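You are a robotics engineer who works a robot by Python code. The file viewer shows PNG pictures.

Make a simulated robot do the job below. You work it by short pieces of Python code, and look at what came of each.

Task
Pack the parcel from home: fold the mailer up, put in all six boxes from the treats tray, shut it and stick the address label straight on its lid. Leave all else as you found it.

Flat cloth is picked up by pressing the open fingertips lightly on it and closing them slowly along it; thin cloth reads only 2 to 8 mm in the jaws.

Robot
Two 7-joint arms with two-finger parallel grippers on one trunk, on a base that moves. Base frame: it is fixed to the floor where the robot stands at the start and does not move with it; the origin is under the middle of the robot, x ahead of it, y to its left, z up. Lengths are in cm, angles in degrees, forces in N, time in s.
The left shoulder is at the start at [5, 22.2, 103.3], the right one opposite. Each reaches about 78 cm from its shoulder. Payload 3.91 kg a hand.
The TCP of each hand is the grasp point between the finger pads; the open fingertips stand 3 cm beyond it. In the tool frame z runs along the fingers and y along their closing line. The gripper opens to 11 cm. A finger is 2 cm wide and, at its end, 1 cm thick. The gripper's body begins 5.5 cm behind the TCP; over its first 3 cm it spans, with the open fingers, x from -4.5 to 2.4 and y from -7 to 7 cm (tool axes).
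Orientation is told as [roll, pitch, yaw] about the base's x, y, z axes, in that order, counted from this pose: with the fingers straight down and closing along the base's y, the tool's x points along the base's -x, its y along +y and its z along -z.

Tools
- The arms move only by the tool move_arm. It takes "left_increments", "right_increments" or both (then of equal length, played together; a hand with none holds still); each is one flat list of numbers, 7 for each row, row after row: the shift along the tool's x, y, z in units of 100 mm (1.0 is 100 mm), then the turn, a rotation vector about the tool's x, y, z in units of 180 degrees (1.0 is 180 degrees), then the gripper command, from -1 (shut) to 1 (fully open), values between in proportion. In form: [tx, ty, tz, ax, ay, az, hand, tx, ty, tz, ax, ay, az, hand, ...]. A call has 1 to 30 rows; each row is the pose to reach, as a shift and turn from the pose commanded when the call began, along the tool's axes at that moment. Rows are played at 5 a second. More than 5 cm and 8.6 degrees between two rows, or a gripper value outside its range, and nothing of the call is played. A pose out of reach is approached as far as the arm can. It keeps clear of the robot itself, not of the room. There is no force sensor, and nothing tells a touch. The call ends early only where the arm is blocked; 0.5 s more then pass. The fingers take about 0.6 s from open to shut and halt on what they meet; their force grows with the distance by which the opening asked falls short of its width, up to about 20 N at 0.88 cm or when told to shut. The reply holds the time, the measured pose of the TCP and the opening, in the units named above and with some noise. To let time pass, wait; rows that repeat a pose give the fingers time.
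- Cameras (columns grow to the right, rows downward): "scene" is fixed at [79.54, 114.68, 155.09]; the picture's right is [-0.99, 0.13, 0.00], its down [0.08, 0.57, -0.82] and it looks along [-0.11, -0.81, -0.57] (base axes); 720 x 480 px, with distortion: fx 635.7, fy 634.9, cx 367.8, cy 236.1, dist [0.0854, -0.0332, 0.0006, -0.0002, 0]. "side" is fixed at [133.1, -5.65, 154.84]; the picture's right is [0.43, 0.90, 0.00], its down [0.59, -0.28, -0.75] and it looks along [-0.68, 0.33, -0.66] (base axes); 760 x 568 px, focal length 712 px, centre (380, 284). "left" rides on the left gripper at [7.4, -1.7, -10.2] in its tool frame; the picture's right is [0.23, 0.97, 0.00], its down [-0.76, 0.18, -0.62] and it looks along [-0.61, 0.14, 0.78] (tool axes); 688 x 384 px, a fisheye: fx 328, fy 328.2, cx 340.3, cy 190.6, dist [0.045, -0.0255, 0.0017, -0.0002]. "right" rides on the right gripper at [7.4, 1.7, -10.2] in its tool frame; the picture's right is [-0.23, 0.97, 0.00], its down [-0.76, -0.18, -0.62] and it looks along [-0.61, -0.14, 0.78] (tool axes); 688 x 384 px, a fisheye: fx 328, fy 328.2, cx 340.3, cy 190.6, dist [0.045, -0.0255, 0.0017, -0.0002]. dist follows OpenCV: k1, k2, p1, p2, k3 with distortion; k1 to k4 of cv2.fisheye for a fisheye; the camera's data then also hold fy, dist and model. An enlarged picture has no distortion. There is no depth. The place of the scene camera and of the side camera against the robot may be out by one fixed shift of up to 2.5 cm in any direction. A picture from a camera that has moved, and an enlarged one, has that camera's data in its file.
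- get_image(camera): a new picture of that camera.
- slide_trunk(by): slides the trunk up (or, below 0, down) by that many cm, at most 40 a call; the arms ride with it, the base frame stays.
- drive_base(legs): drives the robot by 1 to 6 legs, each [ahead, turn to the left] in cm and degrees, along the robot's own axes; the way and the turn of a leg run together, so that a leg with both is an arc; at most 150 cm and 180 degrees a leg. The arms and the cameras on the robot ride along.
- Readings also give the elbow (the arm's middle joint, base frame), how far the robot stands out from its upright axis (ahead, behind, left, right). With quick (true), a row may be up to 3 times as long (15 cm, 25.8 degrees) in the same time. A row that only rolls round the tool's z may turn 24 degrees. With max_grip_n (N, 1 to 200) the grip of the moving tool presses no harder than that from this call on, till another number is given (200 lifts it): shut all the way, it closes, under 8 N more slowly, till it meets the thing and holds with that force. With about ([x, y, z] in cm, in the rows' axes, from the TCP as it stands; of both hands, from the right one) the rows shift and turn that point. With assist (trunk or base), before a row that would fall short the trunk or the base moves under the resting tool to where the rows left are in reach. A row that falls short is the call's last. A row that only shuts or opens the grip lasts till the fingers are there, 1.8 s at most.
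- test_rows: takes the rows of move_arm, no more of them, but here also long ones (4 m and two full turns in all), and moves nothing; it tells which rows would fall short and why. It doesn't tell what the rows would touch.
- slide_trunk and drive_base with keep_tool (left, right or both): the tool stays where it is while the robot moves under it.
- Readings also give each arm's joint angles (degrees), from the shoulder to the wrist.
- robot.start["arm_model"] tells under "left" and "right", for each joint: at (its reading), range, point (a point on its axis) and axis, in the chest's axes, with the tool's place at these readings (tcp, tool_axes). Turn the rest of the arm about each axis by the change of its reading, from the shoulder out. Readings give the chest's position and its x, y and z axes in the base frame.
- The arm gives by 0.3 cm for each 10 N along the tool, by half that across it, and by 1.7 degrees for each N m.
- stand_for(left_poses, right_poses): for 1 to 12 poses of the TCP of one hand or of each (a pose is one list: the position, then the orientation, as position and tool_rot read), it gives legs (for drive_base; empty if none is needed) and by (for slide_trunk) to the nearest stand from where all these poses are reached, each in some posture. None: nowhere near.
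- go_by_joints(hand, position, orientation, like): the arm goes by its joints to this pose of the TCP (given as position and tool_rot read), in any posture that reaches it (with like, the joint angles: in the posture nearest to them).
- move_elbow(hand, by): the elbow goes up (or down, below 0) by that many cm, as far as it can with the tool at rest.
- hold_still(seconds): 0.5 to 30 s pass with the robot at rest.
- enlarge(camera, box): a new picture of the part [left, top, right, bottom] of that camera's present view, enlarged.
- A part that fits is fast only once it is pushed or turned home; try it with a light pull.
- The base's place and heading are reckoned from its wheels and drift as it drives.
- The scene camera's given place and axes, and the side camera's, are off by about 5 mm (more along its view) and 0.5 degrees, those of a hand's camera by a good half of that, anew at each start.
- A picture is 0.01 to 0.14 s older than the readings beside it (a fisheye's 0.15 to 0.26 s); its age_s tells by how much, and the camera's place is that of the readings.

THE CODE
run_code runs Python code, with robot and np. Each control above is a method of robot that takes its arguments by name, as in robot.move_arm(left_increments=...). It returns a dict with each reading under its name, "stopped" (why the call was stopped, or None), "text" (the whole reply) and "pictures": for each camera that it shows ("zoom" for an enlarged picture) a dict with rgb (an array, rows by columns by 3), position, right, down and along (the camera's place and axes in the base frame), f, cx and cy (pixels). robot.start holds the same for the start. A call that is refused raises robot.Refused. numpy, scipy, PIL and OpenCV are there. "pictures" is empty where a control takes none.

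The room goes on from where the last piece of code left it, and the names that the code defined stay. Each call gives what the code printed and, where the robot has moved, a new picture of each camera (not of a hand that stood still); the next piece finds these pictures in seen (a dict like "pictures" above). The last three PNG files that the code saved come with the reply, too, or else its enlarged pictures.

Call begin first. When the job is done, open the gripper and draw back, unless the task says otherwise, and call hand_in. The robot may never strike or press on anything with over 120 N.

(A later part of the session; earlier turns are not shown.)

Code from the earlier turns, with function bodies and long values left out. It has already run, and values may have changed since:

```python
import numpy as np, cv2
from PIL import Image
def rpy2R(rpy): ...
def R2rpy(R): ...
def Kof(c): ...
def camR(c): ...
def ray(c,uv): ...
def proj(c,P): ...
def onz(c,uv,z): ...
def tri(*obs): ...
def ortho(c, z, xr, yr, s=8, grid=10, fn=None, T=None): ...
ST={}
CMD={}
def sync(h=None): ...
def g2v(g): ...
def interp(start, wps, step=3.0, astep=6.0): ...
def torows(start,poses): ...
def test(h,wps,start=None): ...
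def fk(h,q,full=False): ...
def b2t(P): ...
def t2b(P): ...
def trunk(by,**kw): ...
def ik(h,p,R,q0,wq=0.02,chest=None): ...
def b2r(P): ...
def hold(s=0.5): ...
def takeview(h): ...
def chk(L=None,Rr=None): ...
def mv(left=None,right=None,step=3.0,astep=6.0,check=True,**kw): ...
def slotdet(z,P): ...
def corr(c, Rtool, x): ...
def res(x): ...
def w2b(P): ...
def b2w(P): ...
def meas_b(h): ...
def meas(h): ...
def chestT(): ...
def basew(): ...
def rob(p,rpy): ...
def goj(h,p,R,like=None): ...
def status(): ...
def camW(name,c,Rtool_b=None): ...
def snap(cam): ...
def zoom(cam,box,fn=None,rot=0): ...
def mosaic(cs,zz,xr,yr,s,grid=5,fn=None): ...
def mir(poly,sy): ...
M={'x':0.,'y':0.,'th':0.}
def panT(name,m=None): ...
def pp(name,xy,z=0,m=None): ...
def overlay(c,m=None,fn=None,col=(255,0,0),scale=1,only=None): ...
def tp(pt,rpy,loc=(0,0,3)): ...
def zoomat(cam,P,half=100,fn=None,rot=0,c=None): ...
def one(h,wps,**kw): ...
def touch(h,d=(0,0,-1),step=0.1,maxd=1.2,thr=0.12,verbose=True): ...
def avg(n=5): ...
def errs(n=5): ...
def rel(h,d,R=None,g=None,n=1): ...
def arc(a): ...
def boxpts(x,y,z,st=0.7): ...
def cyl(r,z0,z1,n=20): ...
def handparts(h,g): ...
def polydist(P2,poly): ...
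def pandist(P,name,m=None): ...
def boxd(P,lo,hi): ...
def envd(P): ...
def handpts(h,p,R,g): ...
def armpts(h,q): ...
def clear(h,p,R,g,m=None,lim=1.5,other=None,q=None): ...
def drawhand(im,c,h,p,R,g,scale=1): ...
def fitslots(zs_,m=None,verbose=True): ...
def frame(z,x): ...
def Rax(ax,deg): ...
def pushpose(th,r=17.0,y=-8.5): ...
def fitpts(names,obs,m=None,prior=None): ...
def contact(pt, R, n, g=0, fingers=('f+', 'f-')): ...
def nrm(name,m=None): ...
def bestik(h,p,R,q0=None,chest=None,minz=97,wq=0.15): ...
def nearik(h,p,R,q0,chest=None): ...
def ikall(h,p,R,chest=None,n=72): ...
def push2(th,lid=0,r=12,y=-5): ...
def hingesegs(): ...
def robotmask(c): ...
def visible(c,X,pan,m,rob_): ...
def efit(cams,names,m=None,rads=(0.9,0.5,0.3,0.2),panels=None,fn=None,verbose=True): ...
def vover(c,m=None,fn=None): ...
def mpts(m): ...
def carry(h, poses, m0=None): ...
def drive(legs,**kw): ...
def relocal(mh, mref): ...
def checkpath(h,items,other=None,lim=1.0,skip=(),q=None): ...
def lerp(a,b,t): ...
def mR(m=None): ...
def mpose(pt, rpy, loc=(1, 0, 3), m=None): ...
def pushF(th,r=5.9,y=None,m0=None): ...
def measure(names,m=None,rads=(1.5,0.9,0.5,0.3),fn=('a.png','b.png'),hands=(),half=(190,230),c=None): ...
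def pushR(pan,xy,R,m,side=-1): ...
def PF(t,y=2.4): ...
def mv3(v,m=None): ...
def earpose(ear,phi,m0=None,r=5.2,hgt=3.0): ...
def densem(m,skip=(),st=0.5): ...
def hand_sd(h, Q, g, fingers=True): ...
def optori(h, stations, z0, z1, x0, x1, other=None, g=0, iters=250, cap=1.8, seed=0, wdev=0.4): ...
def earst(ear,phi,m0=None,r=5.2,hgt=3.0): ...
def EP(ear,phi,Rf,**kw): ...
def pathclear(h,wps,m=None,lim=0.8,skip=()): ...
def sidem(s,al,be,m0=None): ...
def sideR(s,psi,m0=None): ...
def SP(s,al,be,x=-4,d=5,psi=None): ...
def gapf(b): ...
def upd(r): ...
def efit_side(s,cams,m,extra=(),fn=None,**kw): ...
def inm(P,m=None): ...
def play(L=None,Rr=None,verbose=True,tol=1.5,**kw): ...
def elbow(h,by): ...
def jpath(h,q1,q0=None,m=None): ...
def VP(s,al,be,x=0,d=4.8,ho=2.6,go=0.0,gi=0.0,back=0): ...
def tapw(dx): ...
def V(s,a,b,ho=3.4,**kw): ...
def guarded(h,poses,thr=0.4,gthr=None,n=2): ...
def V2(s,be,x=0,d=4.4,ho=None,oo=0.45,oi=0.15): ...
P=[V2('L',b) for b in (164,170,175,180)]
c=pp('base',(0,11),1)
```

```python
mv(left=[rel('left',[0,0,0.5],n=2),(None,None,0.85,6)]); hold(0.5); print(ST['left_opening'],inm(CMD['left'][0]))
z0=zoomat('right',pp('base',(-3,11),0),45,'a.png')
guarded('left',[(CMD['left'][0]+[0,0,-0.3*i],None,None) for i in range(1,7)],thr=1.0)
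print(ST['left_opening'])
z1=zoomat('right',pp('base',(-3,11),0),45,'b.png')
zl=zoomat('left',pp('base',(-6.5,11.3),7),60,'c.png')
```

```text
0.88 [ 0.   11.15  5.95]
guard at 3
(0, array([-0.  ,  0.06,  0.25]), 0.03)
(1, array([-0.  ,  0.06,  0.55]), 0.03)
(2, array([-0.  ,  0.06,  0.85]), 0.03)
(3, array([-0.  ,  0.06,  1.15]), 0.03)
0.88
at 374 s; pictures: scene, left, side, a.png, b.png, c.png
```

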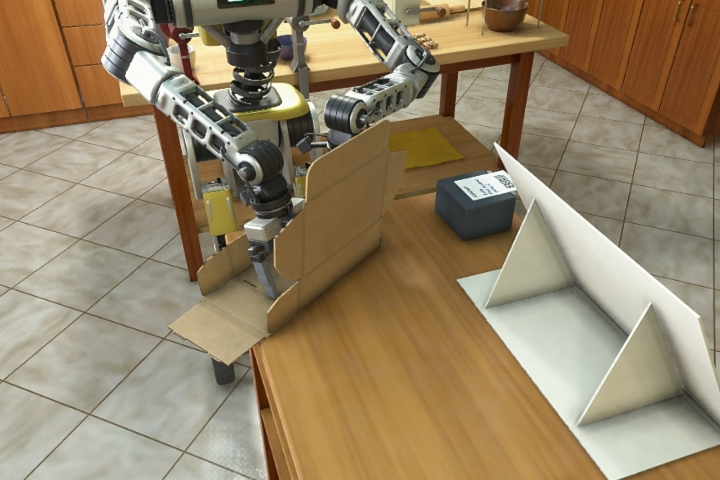

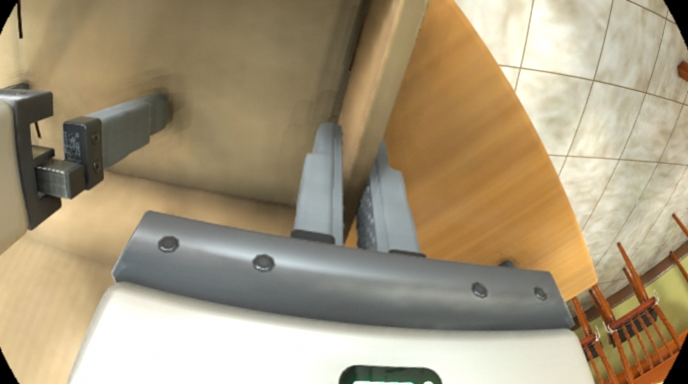

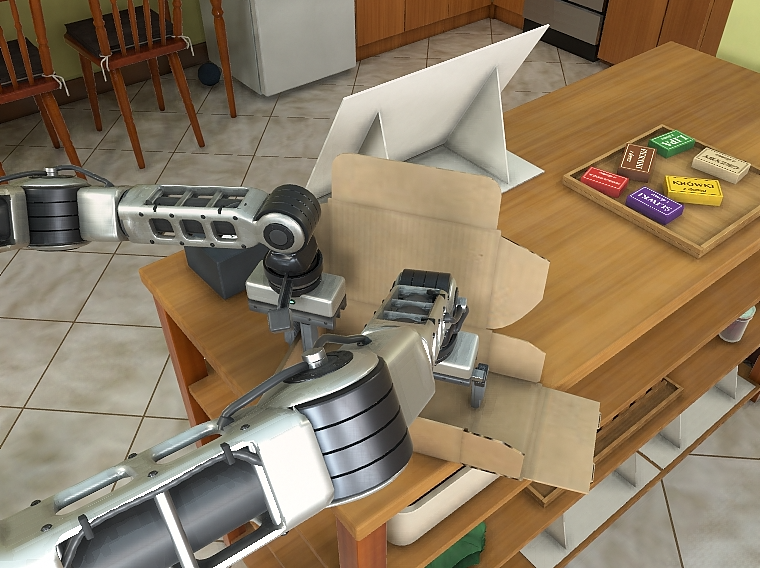

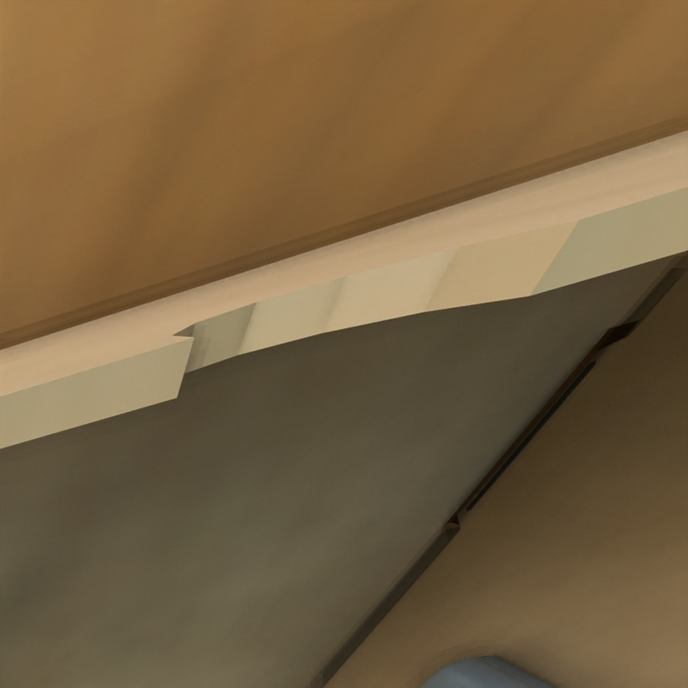

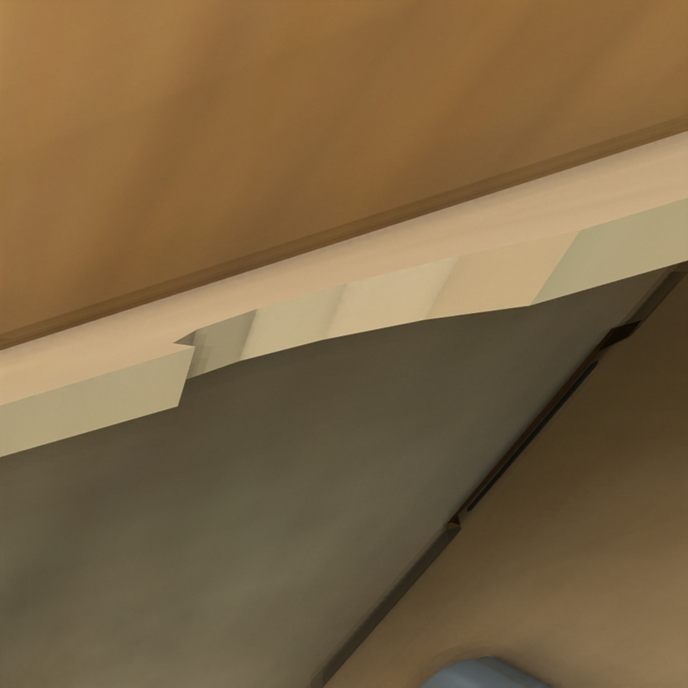

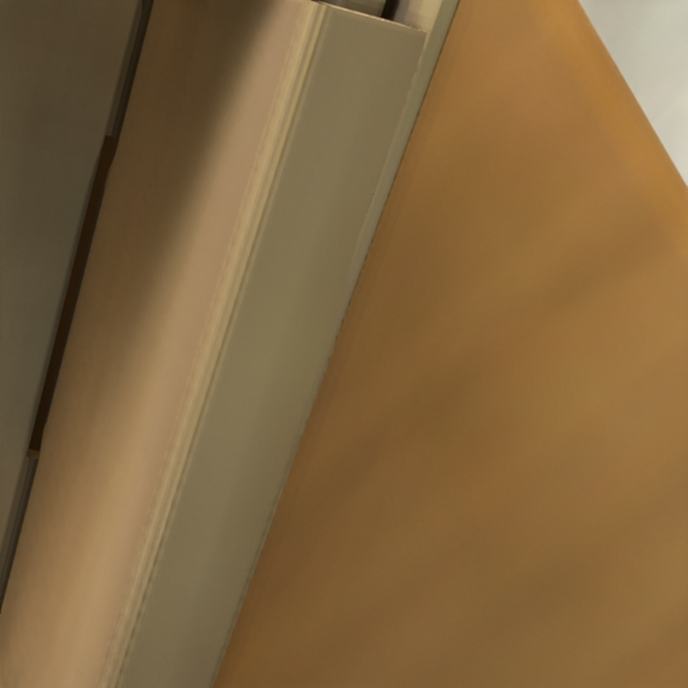

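```python
mv(left=[rel('left',[0,0,1.2],n=3),(None,None,2.3,4)]); hold(0.5)
m=measure(['x','y','th','back','front','lid'],sidem('L',87,174),fn=None); M.update(m)
def palm(s,ztip,ym=11.3,x=3.8,pit=30):
    sy=1 if s=='L' else -1; a=np.radians(pit)
    R=mR()@frame((np.sin(a),0,-np.cos(a)),(-1,0,0))
    return pp('base',(x,ym*sy),ztip)-3*R[:,2],R
print(inm(CMD['left'][0]),inm(meas('left')[0]))
p,R=palm('L',2.3)
print(clear('left',p,R,2.3,M,1.2,other=(*meas('right'),11)),clear('left',*palm('L',0.9),2.3,M,1.0,other=(*meas('right'),11)))
mv(left=[(p,R,2.3)],astep=5); mv(left=[(None,None,1.6,3)]); hold(0.5)
zl=zoomat('left',pp('base',(0,11.3),4),110,'a.png'); z1=zoomat('right',pp('base',(-2,11),3),100,'b.png')
status()
```

```text
{'x': 4.86, 'y': -10.84, 'th': 123.38, 'back': 86.24, 'front': 86.25, 'lid': -2.47} n 294 med 0.48
[-0.07 11.32  5.95] [-0.1  11.38  5.93]
['f+-beL 0.7', 'f+-outL 0.0', 'f+-spL 0.3', 'f+-inL 1.0', 'f--inL 0.2', 'body-spL 1.1'] ['f+-base 0.8', 'f+-feL 0.7', 'f+-beL 0.7', 'f+-outL 0.0', 'f+-spL 0.3', 'f+-inL 1.0', 'f+-table 0.7', 'f--base 0.4', 'f--inL 0.0', 'f--table 0.7', 'body-feL 0.6', 'body-outL 0.1', 'body-spL 0.1', 'body-inL 0.0', 'cam-front 0.6', 'cam-feL 1.0', 'cam-spL 0.9']
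left p [ -5.85 -15.42  89.07] rpy [ -0.3 -30.1 123.3] open 1.63 err [-0.01 -0.28 -0.13] J [64.2, 19.2, -80.5, 87.5, 36.0, -94.3, 99.0] elb [-26. -36. 106.]
right p [ 9.25 -7.2  87.49] rpy [ -0.1 -15.6 124.5] open 10.98 err [0.27 0.32 0.66] J [89.9, 5.7, -124.4, 50.9, 111.4, -48.3, 6.2] elb [ 27. -33. 117.]
base [  3.7  -66.96  89.52] chest z 118.84 t 379.5
at 380 s; pictures: scene, left, side, a.png, b.png
```

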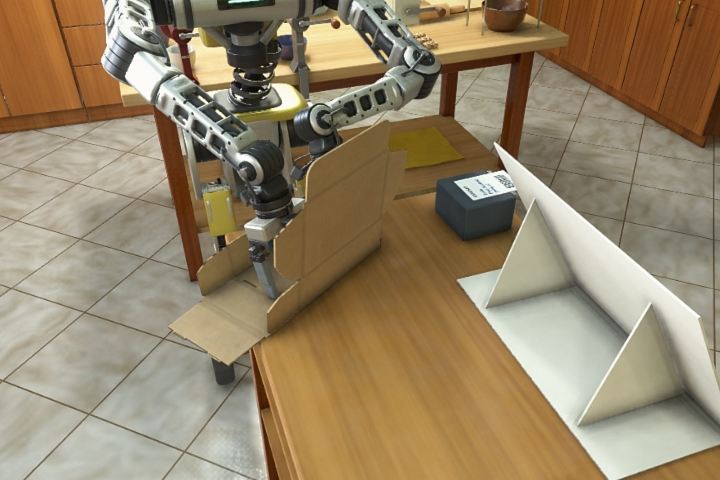

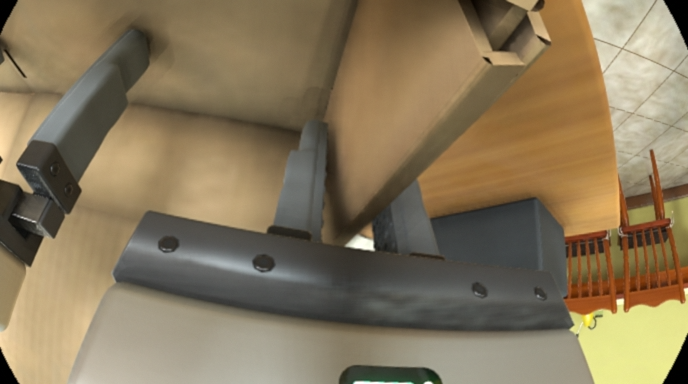

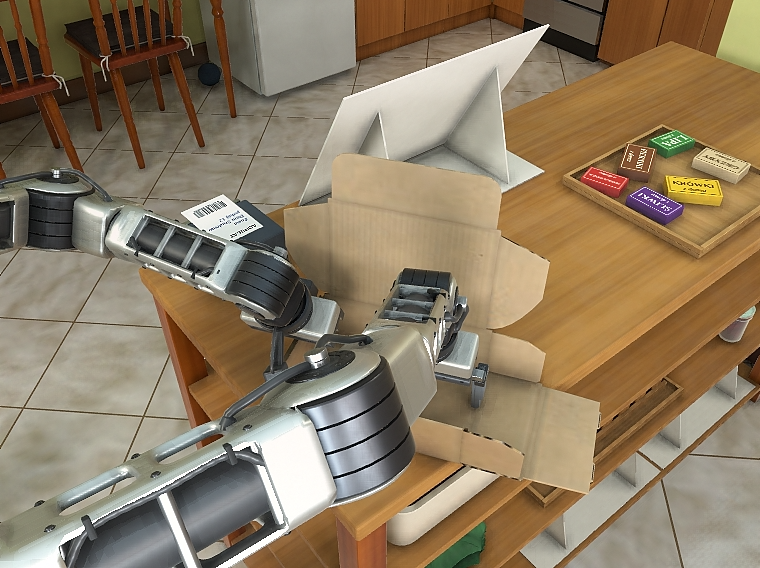

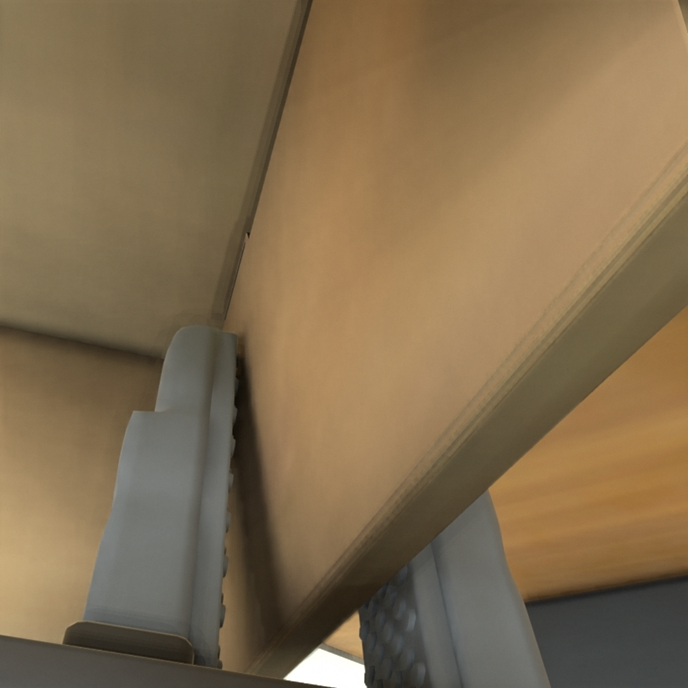

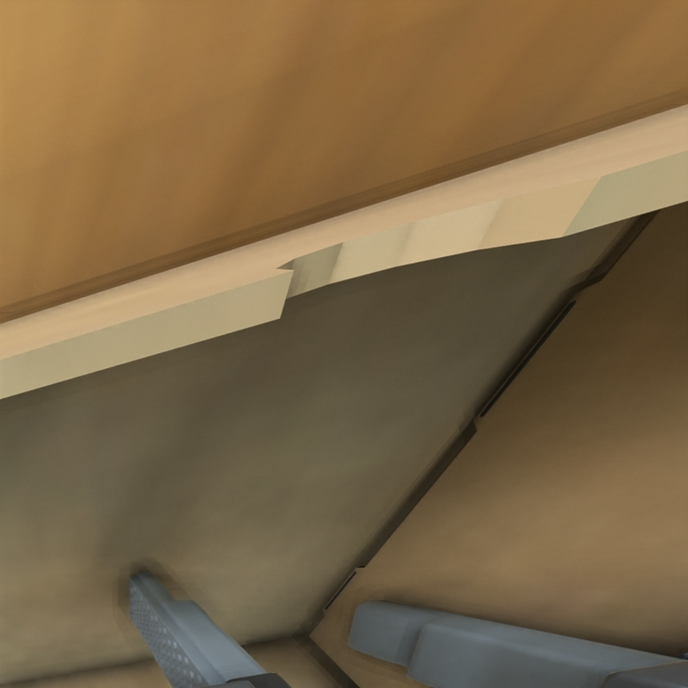

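```python
z=zoom('left',[440,0,570,130],'a.png')
touch('left',step=0.15,maxd=2.0,thr=0.3)
print('tip',inm(meas('left')[0]+meas('left')[1]@[0,0,3]),R2rpy(meas('left')[1]))
z=zoom('left',[440,0,600,160],'b.png'); z1=zoomat('right',pp('base',(-3,11),0),60,'c.png')
```

```text
touch left e0 0.14 [(-88.95, -0.04), (-88.94, -0.18), (-88.75, -0.14), (-88.55, -0.09), (-88.54, -0.23), (-88.19, -0.03), (-88.04, -0.03), (-87.99, -0.13), (-88.0, -0.29), (-87.98, -0.42)]
tip [ 3.64 11.29  1.08] [  0.2  -29.9  123.02]
at 388 s; pictures: scene, left, side, a.png, b.png, c.png
```

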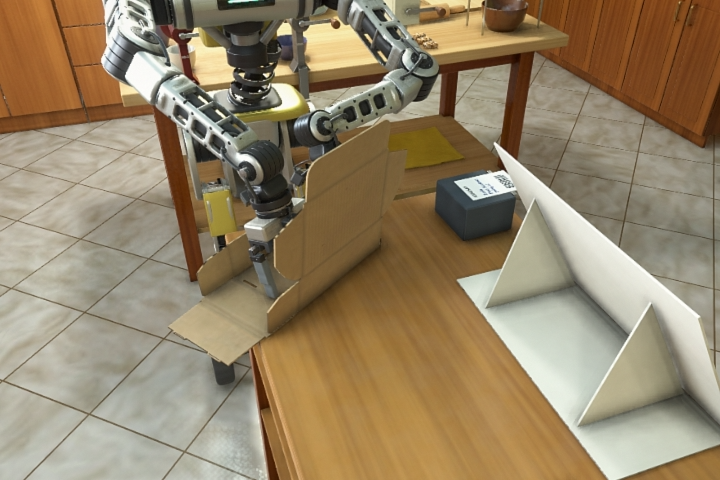

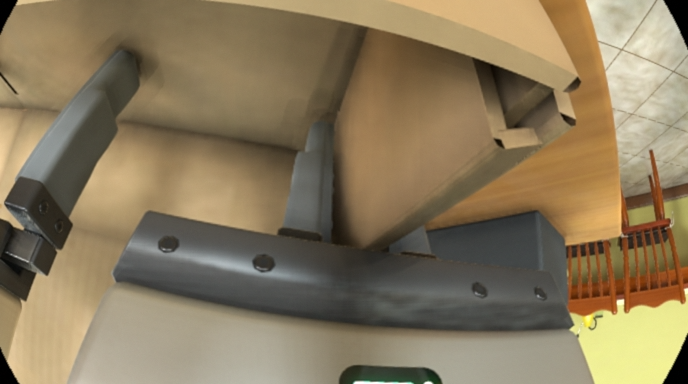

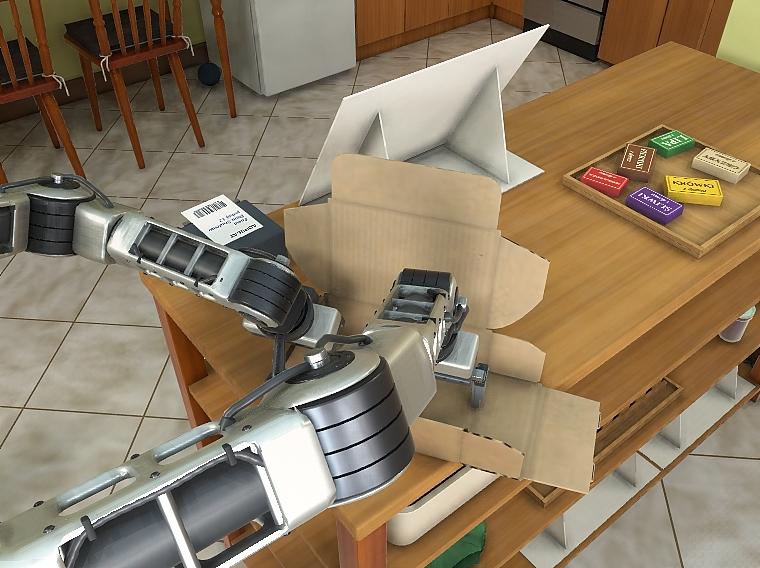

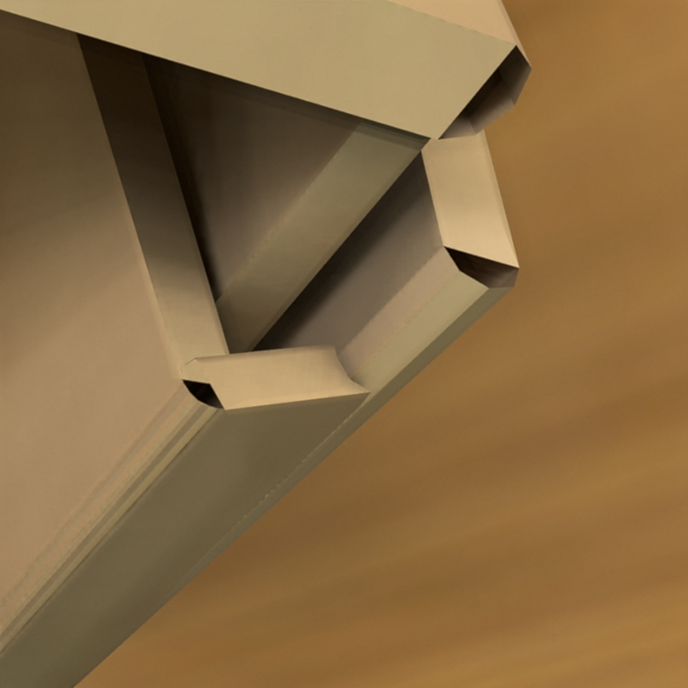

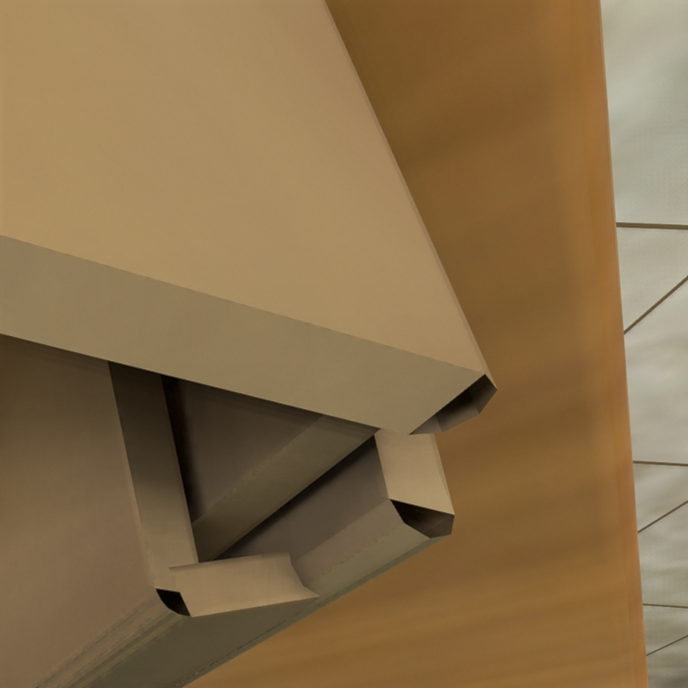

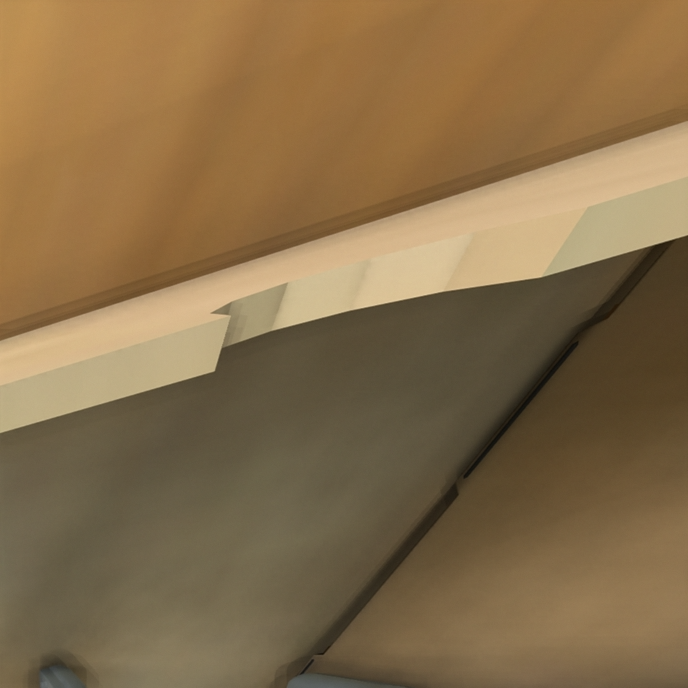

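```python
mv(left=[rel('left',[0,0,-0.3],n=2)])
ims=[]
for g in (1.25,0.9):
    mv(left=[(None,None,g,3)]); hold(0.5)
    print(g,ST['left_opening'],inm(meas('left')[0]+meas('left')[1]@[0,0,3]),(meas('left')[0]-CMD['left'][0])@mR())
    ims.append(np.hstack([cv2.resize(zoom('left',[440,0,600,160])['rgb'],(500,500)),cv2.resize(zoomat('right',pp('base',(-3,11),0),60)['rgb'],(500,500))]))
Image.fromarray(np.vstack(ims)).save('a.png')
```

```text
1.25 1.3 [ 3.72 11.23  0.9 ] [-0.06 -0.04  0.41]
0.9 1.15 [ 3.72 11.32  0.89] [-0.05  0.02  0.41]
at 392 s; pictures: scene, left, side, a.png
```

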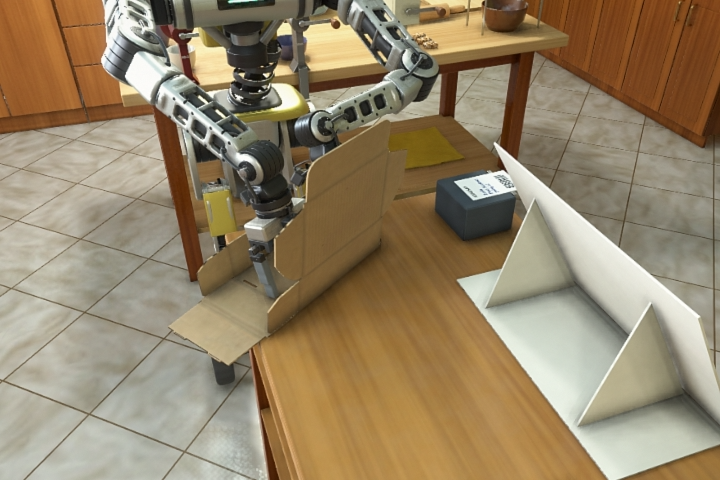

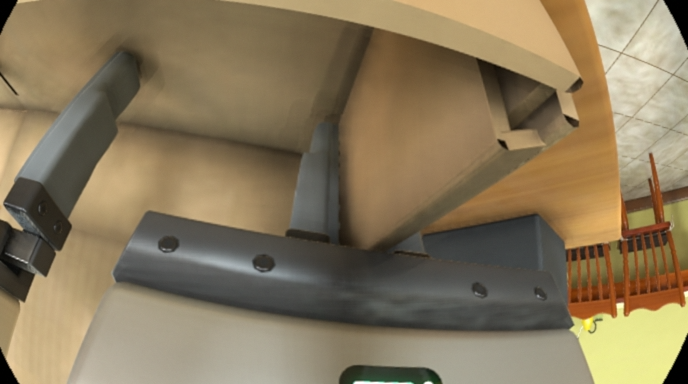

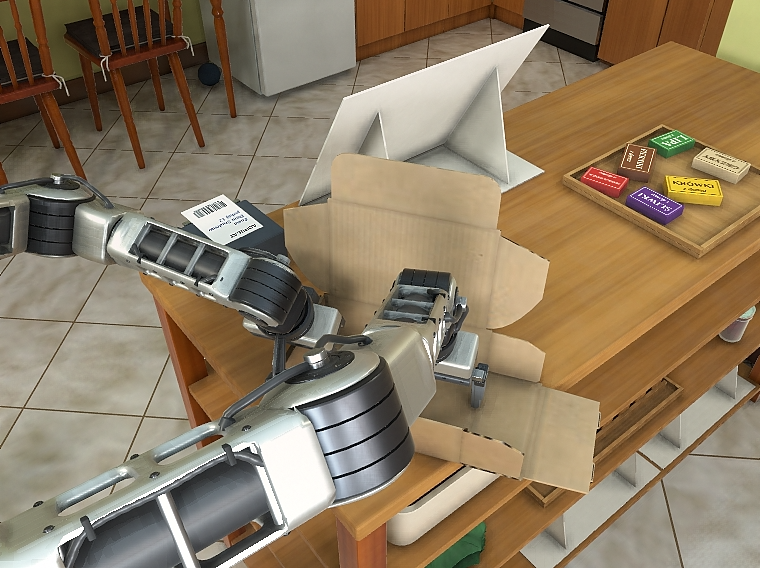

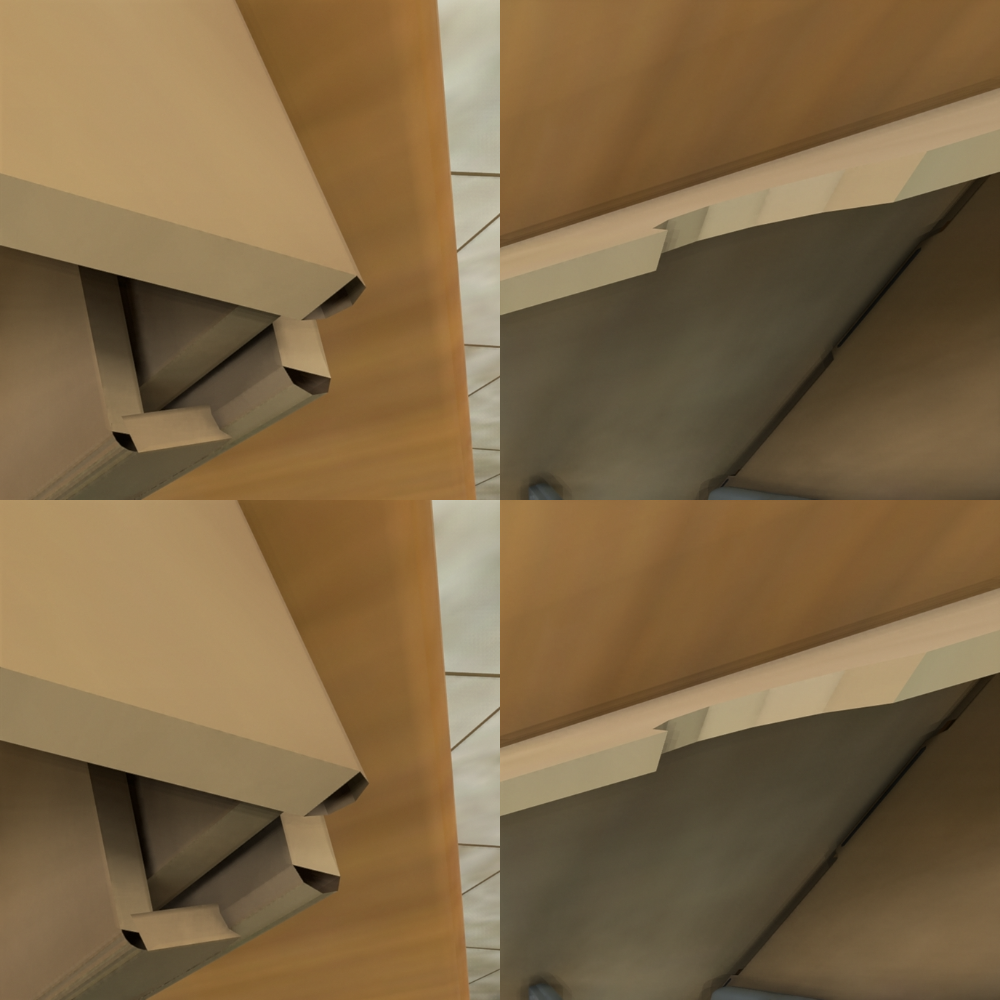

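```python
def look2():
    print(CMD['left'][2],ST['left_opening'],inm(meas('left')[0]+meas('left')[1]@[0,0,3]),(meas('left')[0]-CMD['left'][0])@mR())
    return np.hstack([cv2.resize(zoom('left',[440,0,600,160])['rgb'],(500,500)),cv2.resize(zoomat('right',pp('base',(-3.5,11),0),35)['rgb'],(500,500))])
ims=[]
for g in (0.55,0.1):
    mv(left=[(None,None,g,3)]); hold(0.5); ims.append(look2())
Image.fromarray(np.vstack(ims)).save('a.png')
```

```text
0.55 1.0 [ 3.64 11.32  0.91] [-0.13  0.02  0.42]
0.09999999999999998 0.91 [ 3.64 11.36  0.91] [-0.13  0.05  0.42]
at 395 s; pictures: scene, side, a.png
```

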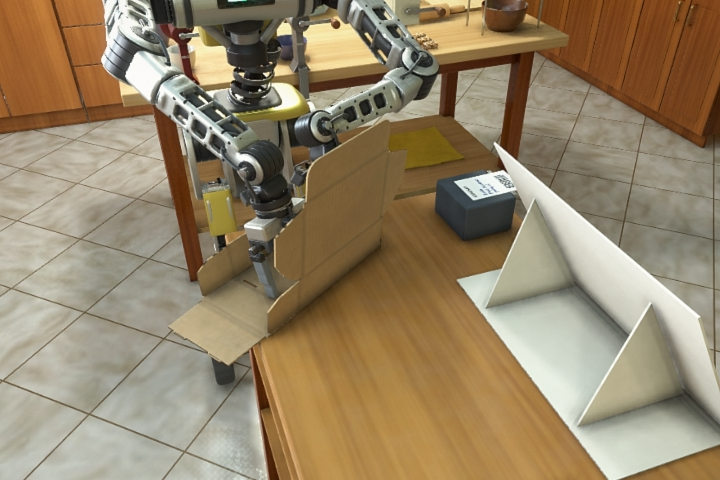

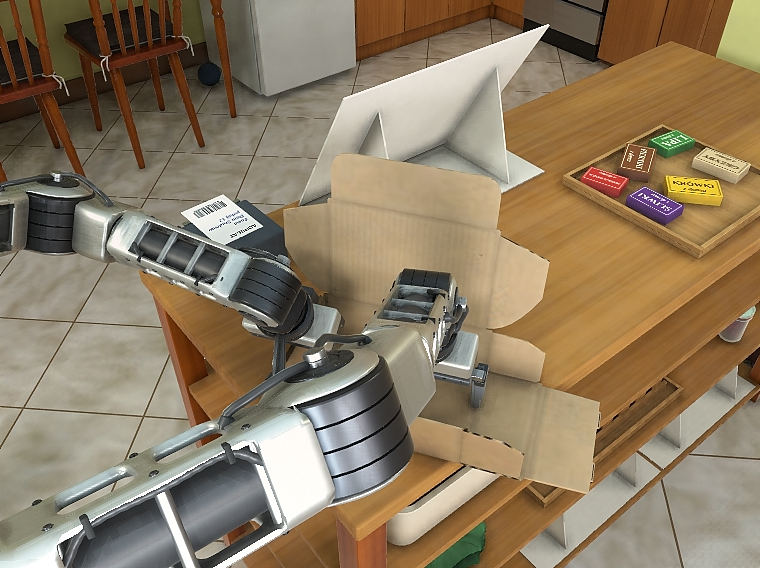

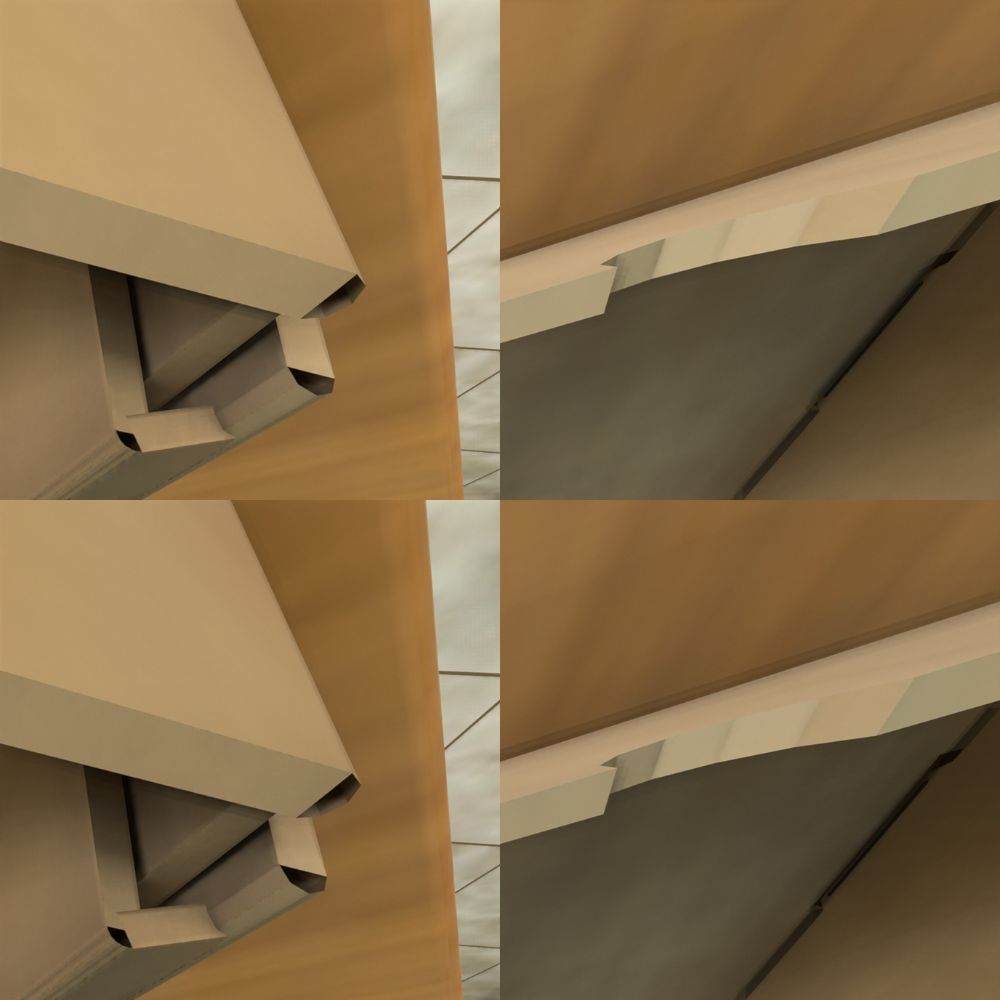

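```python
mv(left=[rel('left',[0,0,-0.35],n=2)])
ims=[]
for g in (0.6,0.95,1.3,2.0):
    mv(left=[(None,None,g,3)]); hold(0.5); ims.append(look2())
Image.fromarray(np.vstack(ims[:2])).save('a.png'); Image.fromarray(np.vstack(ims[2:])).save('b.png')
```

```text
0.6 0.93 [ 3.65 11.36  0.87] [-0.13  0.04  0.73]
0.95 1.01 [ 3.7  11.32  0.65] [-0.06  0.04  0.52]
1.3 1.31 [ 3.71 11.3   0.65] [-0.06  0.01  0.51]
2.0 1.99 [ 3.69 11.27  0.63] [-0.07 -0.01  0.5 ]
at 402 s; pictures: scene, left, side, a.png, b.png
```

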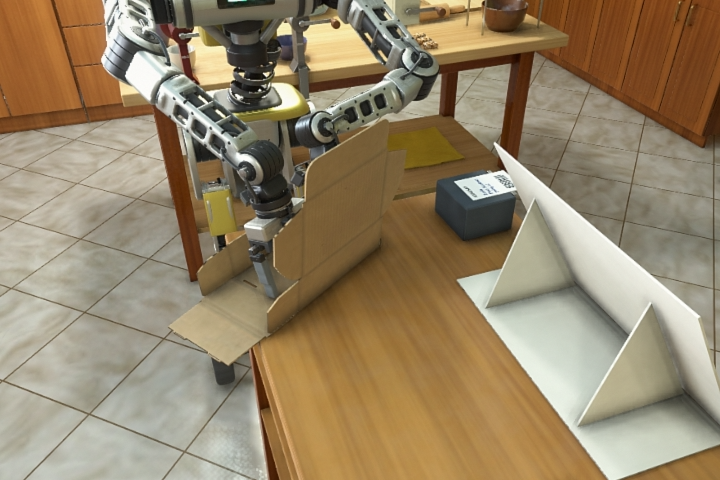

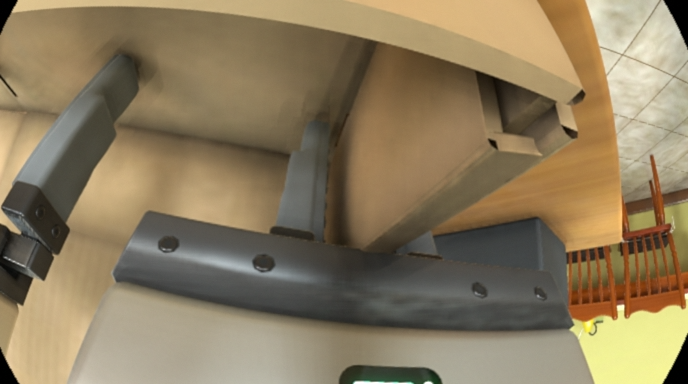

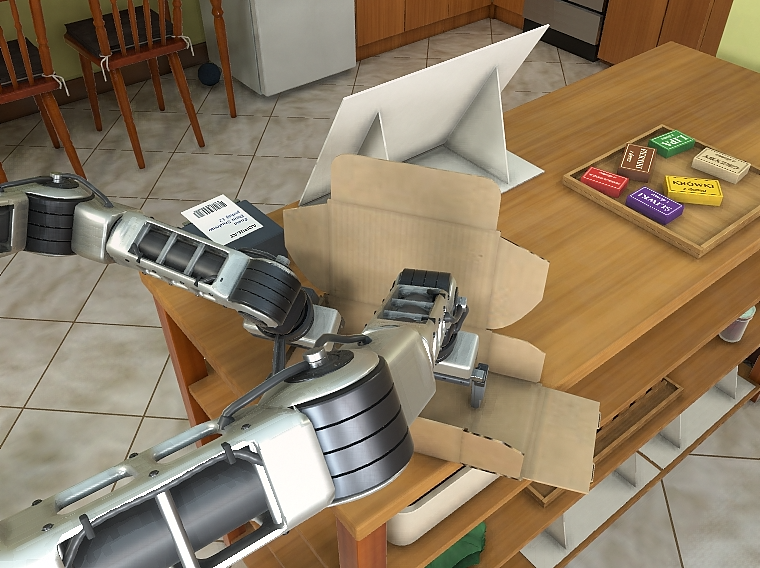

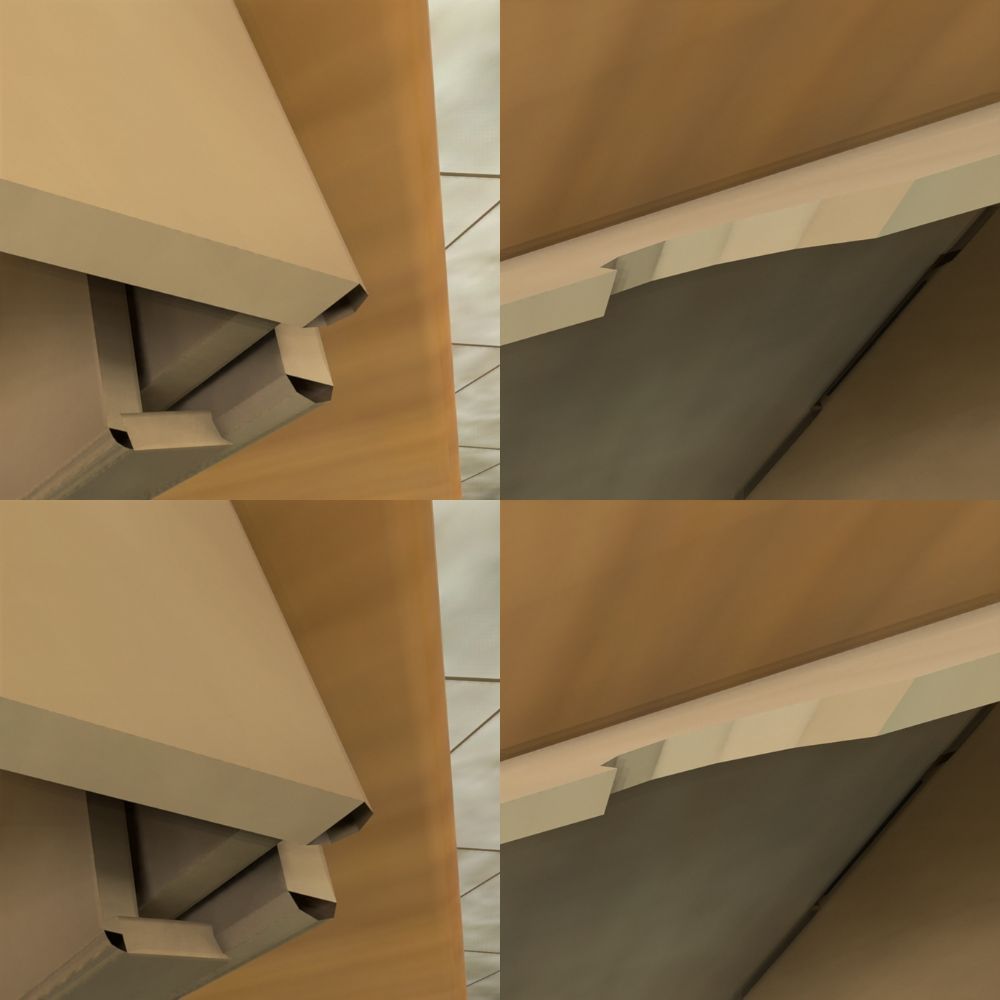

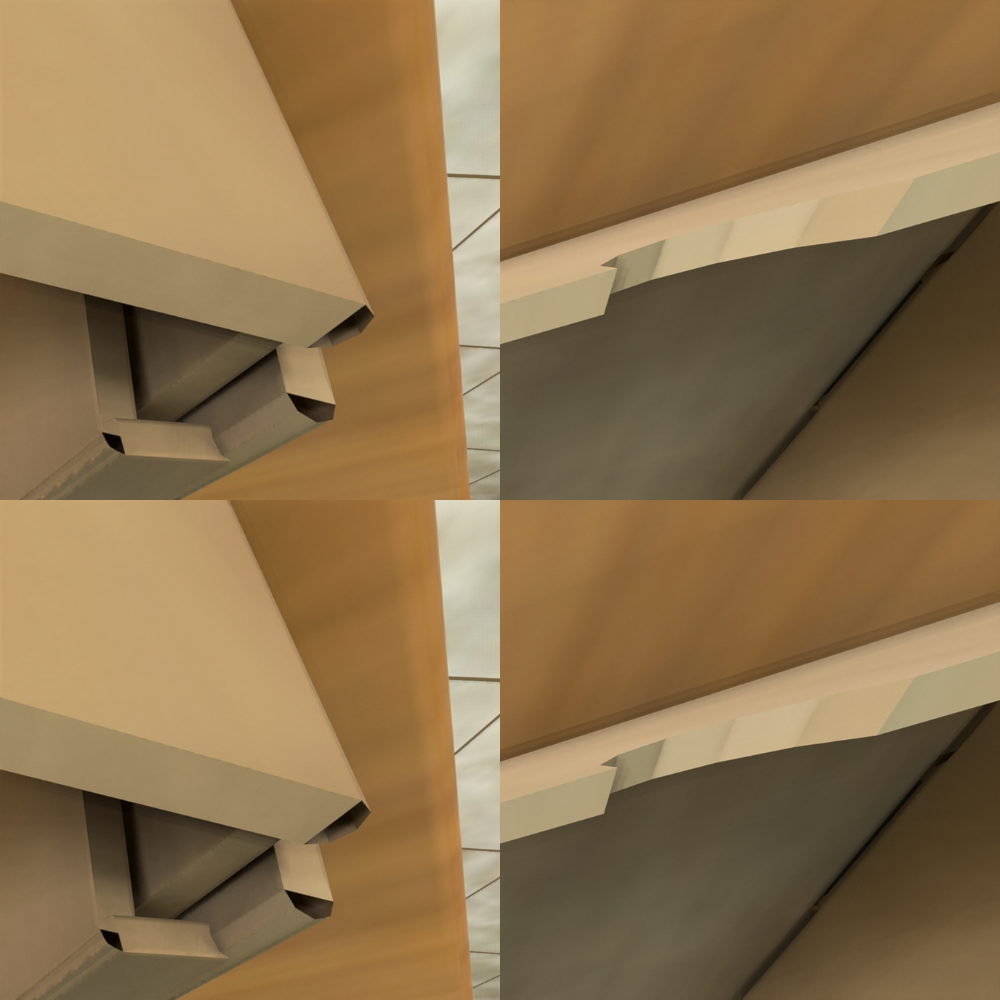

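```python
import inspect
status()
print(M)
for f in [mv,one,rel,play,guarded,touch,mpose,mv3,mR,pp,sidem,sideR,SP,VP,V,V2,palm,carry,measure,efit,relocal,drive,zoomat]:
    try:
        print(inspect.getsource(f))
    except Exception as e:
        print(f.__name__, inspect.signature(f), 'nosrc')
```

```text
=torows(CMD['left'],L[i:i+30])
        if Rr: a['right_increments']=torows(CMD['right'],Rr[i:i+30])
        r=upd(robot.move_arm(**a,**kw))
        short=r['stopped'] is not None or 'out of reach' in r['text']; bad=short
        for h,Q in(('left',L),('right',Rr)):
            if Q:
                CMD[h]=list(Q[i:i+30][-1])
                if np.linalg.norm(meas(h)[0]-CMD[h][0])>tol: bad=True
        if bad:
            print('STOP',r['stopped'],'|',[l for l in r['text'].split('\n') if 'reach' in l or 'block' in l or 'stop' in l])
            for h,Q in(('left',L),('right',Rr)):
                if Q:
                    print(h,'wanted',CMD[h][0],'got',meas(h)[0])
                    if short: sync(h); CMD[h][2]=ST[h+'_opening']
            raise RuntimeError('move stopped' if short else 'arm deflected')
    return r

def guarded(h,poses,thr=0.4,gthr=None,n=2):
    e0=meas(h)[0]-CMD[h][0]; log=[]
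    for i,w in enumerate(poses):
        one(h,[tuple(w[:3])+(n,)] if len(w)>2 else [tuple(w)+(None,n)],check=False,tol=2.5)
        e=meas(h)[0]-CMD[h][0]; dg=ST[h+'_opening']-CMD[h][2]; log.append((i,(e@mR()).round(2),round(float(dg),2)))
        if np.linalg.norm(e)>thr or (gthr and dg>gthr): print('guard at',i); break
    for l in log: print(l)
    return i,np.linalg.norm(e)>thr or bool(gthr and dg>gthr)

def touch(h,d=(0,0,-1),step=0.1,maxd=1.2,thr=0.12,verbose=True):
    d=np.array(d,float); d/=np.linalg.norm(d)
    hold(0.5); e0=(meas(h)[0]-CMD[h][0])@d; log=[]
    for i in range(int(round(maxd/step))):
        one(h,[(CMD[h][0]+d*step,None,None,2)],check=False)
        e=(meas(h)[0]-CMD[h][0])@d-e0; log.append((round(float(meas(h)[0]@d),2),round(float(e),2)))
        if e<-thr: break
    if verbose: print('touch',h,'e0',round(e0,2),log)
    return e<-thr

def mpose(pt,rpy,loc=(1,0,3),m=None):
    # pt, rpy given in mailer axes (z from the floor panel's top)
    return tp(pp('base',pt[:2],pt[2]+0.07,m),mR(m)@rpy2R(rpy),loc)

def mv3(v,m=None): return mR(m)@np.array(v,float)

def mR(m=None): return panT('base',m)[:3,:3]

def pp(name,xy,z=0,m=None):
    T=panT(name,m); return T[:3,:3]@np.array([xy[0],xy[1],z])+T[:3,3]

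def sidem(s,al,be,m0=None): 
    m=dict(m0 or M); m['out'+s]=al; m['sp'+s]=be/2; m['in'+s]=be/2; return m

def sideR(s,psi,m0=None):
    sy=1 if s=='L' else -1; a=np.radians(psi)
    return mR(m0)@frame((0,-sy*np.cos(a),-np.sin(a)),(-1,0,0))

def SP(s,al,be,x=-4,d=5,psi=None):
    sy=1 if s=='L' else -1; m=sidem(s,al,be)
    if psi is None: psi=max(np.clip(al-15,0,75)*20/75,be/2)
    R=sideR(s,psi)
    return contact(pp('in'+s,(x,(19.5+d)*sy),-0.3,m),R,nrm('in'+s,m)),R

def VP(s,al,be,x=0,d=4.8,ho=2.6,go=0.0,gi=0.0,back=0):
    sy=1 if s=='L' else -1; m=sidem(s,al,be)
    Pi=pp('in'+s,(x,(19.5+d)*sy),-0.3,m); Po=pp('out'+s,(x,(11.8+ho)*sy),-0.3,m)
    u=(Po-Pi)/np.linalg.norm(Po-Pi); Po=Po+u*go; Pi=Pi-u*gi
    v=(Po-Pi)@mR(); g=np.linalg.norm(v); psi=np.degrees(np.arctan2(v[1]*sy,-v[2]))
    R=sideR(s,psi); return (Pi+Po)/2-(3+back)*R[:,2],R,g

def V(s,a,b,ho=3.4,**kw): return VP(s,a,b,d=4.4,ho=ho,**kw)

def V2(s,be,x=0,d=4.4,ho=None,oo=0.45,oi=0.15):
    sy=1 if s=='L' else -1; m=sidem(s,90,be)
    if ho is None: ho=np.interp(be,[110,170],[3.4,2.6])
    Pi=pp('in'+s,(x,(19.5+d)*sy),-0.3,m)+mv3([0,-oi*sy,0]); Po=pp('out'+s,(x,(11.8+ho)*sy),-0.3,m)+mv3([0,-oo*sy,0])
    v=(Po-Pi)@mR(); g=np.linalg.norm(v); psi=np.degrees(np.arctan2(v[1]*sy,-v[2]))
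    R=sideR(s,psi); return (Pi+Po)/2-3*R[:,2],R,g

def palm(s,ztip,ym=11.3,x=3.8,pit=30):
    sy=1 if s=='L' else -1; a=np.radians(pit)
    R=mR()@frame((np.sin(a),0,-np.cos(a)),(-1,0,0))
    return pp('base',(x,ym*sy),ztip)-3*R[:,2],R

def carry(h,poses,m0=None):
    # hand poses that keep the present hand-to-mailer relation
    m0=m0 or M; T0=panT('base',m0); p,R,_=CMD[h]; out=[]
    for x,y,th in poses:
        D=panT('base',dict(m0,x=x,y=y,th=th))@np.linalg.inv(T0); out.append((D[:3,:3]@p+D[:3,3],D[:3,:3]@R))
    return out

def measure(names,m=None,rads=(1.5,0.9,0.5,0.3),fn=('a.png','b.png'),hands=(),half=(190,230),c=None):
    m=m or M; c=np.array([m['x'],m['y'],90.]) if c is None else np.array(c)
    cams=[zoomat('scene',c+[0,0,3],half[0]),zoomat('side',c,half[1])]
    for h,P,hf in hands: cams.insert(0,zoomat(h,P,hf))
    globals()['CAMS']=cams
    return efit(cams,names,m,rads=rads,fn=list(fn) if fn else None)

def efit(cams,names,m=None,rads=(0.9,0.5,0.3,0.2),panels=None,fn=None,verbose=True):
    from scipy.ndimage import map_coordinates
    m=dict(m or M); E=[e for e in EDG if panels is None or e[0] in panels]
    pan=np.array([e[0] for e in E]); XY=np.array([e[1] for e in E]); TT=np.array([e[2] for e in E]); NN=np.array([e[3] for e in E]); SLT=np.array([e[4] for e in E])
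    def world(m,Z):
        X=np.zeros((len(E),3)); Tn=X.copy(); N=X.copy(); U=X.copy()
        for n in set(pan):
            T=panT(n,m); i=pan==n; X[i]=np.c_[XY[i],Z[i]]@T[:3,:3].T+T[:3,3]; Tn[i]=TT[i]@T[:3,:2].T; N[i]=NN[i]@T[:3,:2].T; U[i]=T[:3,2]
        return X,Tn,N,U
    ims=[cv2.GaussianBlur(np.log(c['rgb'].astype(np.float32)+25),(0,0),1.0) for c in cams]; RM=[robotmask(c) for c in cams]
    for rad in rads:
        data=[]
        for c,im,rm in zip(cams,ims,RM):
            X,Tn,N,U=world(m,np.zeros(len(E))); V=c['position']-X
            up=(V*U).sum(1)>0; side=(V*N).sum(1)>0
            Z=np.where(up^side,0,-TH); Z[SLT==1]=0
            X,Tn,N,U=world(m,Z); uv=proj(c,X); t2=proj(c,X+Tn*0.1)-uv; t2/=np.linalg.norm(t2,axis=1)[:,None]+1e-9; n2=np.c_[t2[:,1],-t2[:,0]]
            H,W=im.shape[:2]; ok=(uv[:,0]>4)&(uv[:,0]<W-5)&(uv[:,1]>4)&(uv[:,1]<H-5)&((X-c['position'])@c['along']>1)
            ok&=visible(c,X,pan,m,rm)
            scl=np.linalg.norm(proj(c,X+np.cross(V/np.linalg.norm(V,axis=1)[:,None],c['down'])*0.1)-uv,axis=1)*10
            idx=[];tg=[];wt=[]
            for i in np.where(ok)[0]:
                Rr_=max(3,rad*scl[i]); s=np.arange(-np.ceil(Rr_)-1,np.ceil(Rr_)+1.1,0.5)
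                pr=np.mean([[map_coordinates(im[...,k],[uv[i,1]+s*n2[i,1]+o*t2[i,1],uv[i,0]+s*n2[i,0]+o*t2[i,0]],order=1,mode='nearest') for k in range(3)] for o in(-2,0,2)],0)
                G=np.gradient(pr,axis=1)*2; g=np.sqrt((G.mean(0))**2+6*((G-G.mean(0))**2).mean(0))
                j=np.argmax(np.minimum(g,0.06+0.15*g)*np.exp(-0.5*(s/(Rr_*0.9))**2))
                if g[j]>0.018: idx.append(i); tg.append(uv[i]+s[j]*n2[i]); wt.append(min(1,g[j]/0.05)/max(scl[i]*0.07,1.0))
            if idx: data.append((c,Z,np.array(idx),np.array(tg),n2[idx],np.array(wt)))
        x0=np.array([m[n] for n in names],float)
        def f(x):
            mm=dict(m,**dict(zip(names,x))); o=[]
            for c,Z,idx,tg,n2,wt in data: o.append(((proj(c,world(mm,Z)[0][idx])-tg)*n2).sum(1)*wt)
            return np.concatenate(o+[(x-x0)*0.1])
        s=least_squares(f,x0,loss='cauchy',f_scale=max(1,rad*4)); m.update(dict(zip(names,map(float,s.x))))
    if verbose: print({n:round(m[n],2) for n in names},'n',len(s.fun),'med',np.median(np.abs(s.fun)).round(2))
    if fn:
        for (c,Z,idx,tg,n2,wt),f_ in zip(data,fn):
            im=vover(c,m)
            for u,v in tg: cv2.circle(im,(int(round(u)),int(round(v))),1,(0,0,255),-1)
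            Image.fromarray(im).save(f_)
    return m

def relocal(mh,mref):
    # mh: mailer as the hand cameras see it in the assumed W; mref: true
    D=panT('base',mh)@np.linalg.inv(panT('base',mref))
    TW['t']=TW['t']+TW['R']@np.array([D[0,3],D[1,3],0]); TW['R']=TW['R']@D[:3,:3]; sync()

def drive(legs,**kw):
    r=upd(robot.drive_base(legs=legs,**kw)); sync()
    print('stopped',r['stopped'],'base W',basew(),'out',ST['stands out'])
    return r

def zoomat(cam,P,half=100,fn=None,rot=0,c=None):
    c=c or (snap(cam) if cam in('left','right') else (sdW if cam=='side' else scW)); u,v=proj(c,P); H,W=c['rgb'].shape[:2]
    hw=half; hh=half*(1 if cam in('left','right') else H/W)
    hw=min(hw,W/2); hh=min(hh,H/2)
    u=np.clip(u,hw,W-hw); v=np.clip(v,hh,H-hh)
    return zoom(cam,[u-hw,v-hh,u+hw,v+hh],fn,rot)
at 402 s; pictures: none, as the robot has not moved
```

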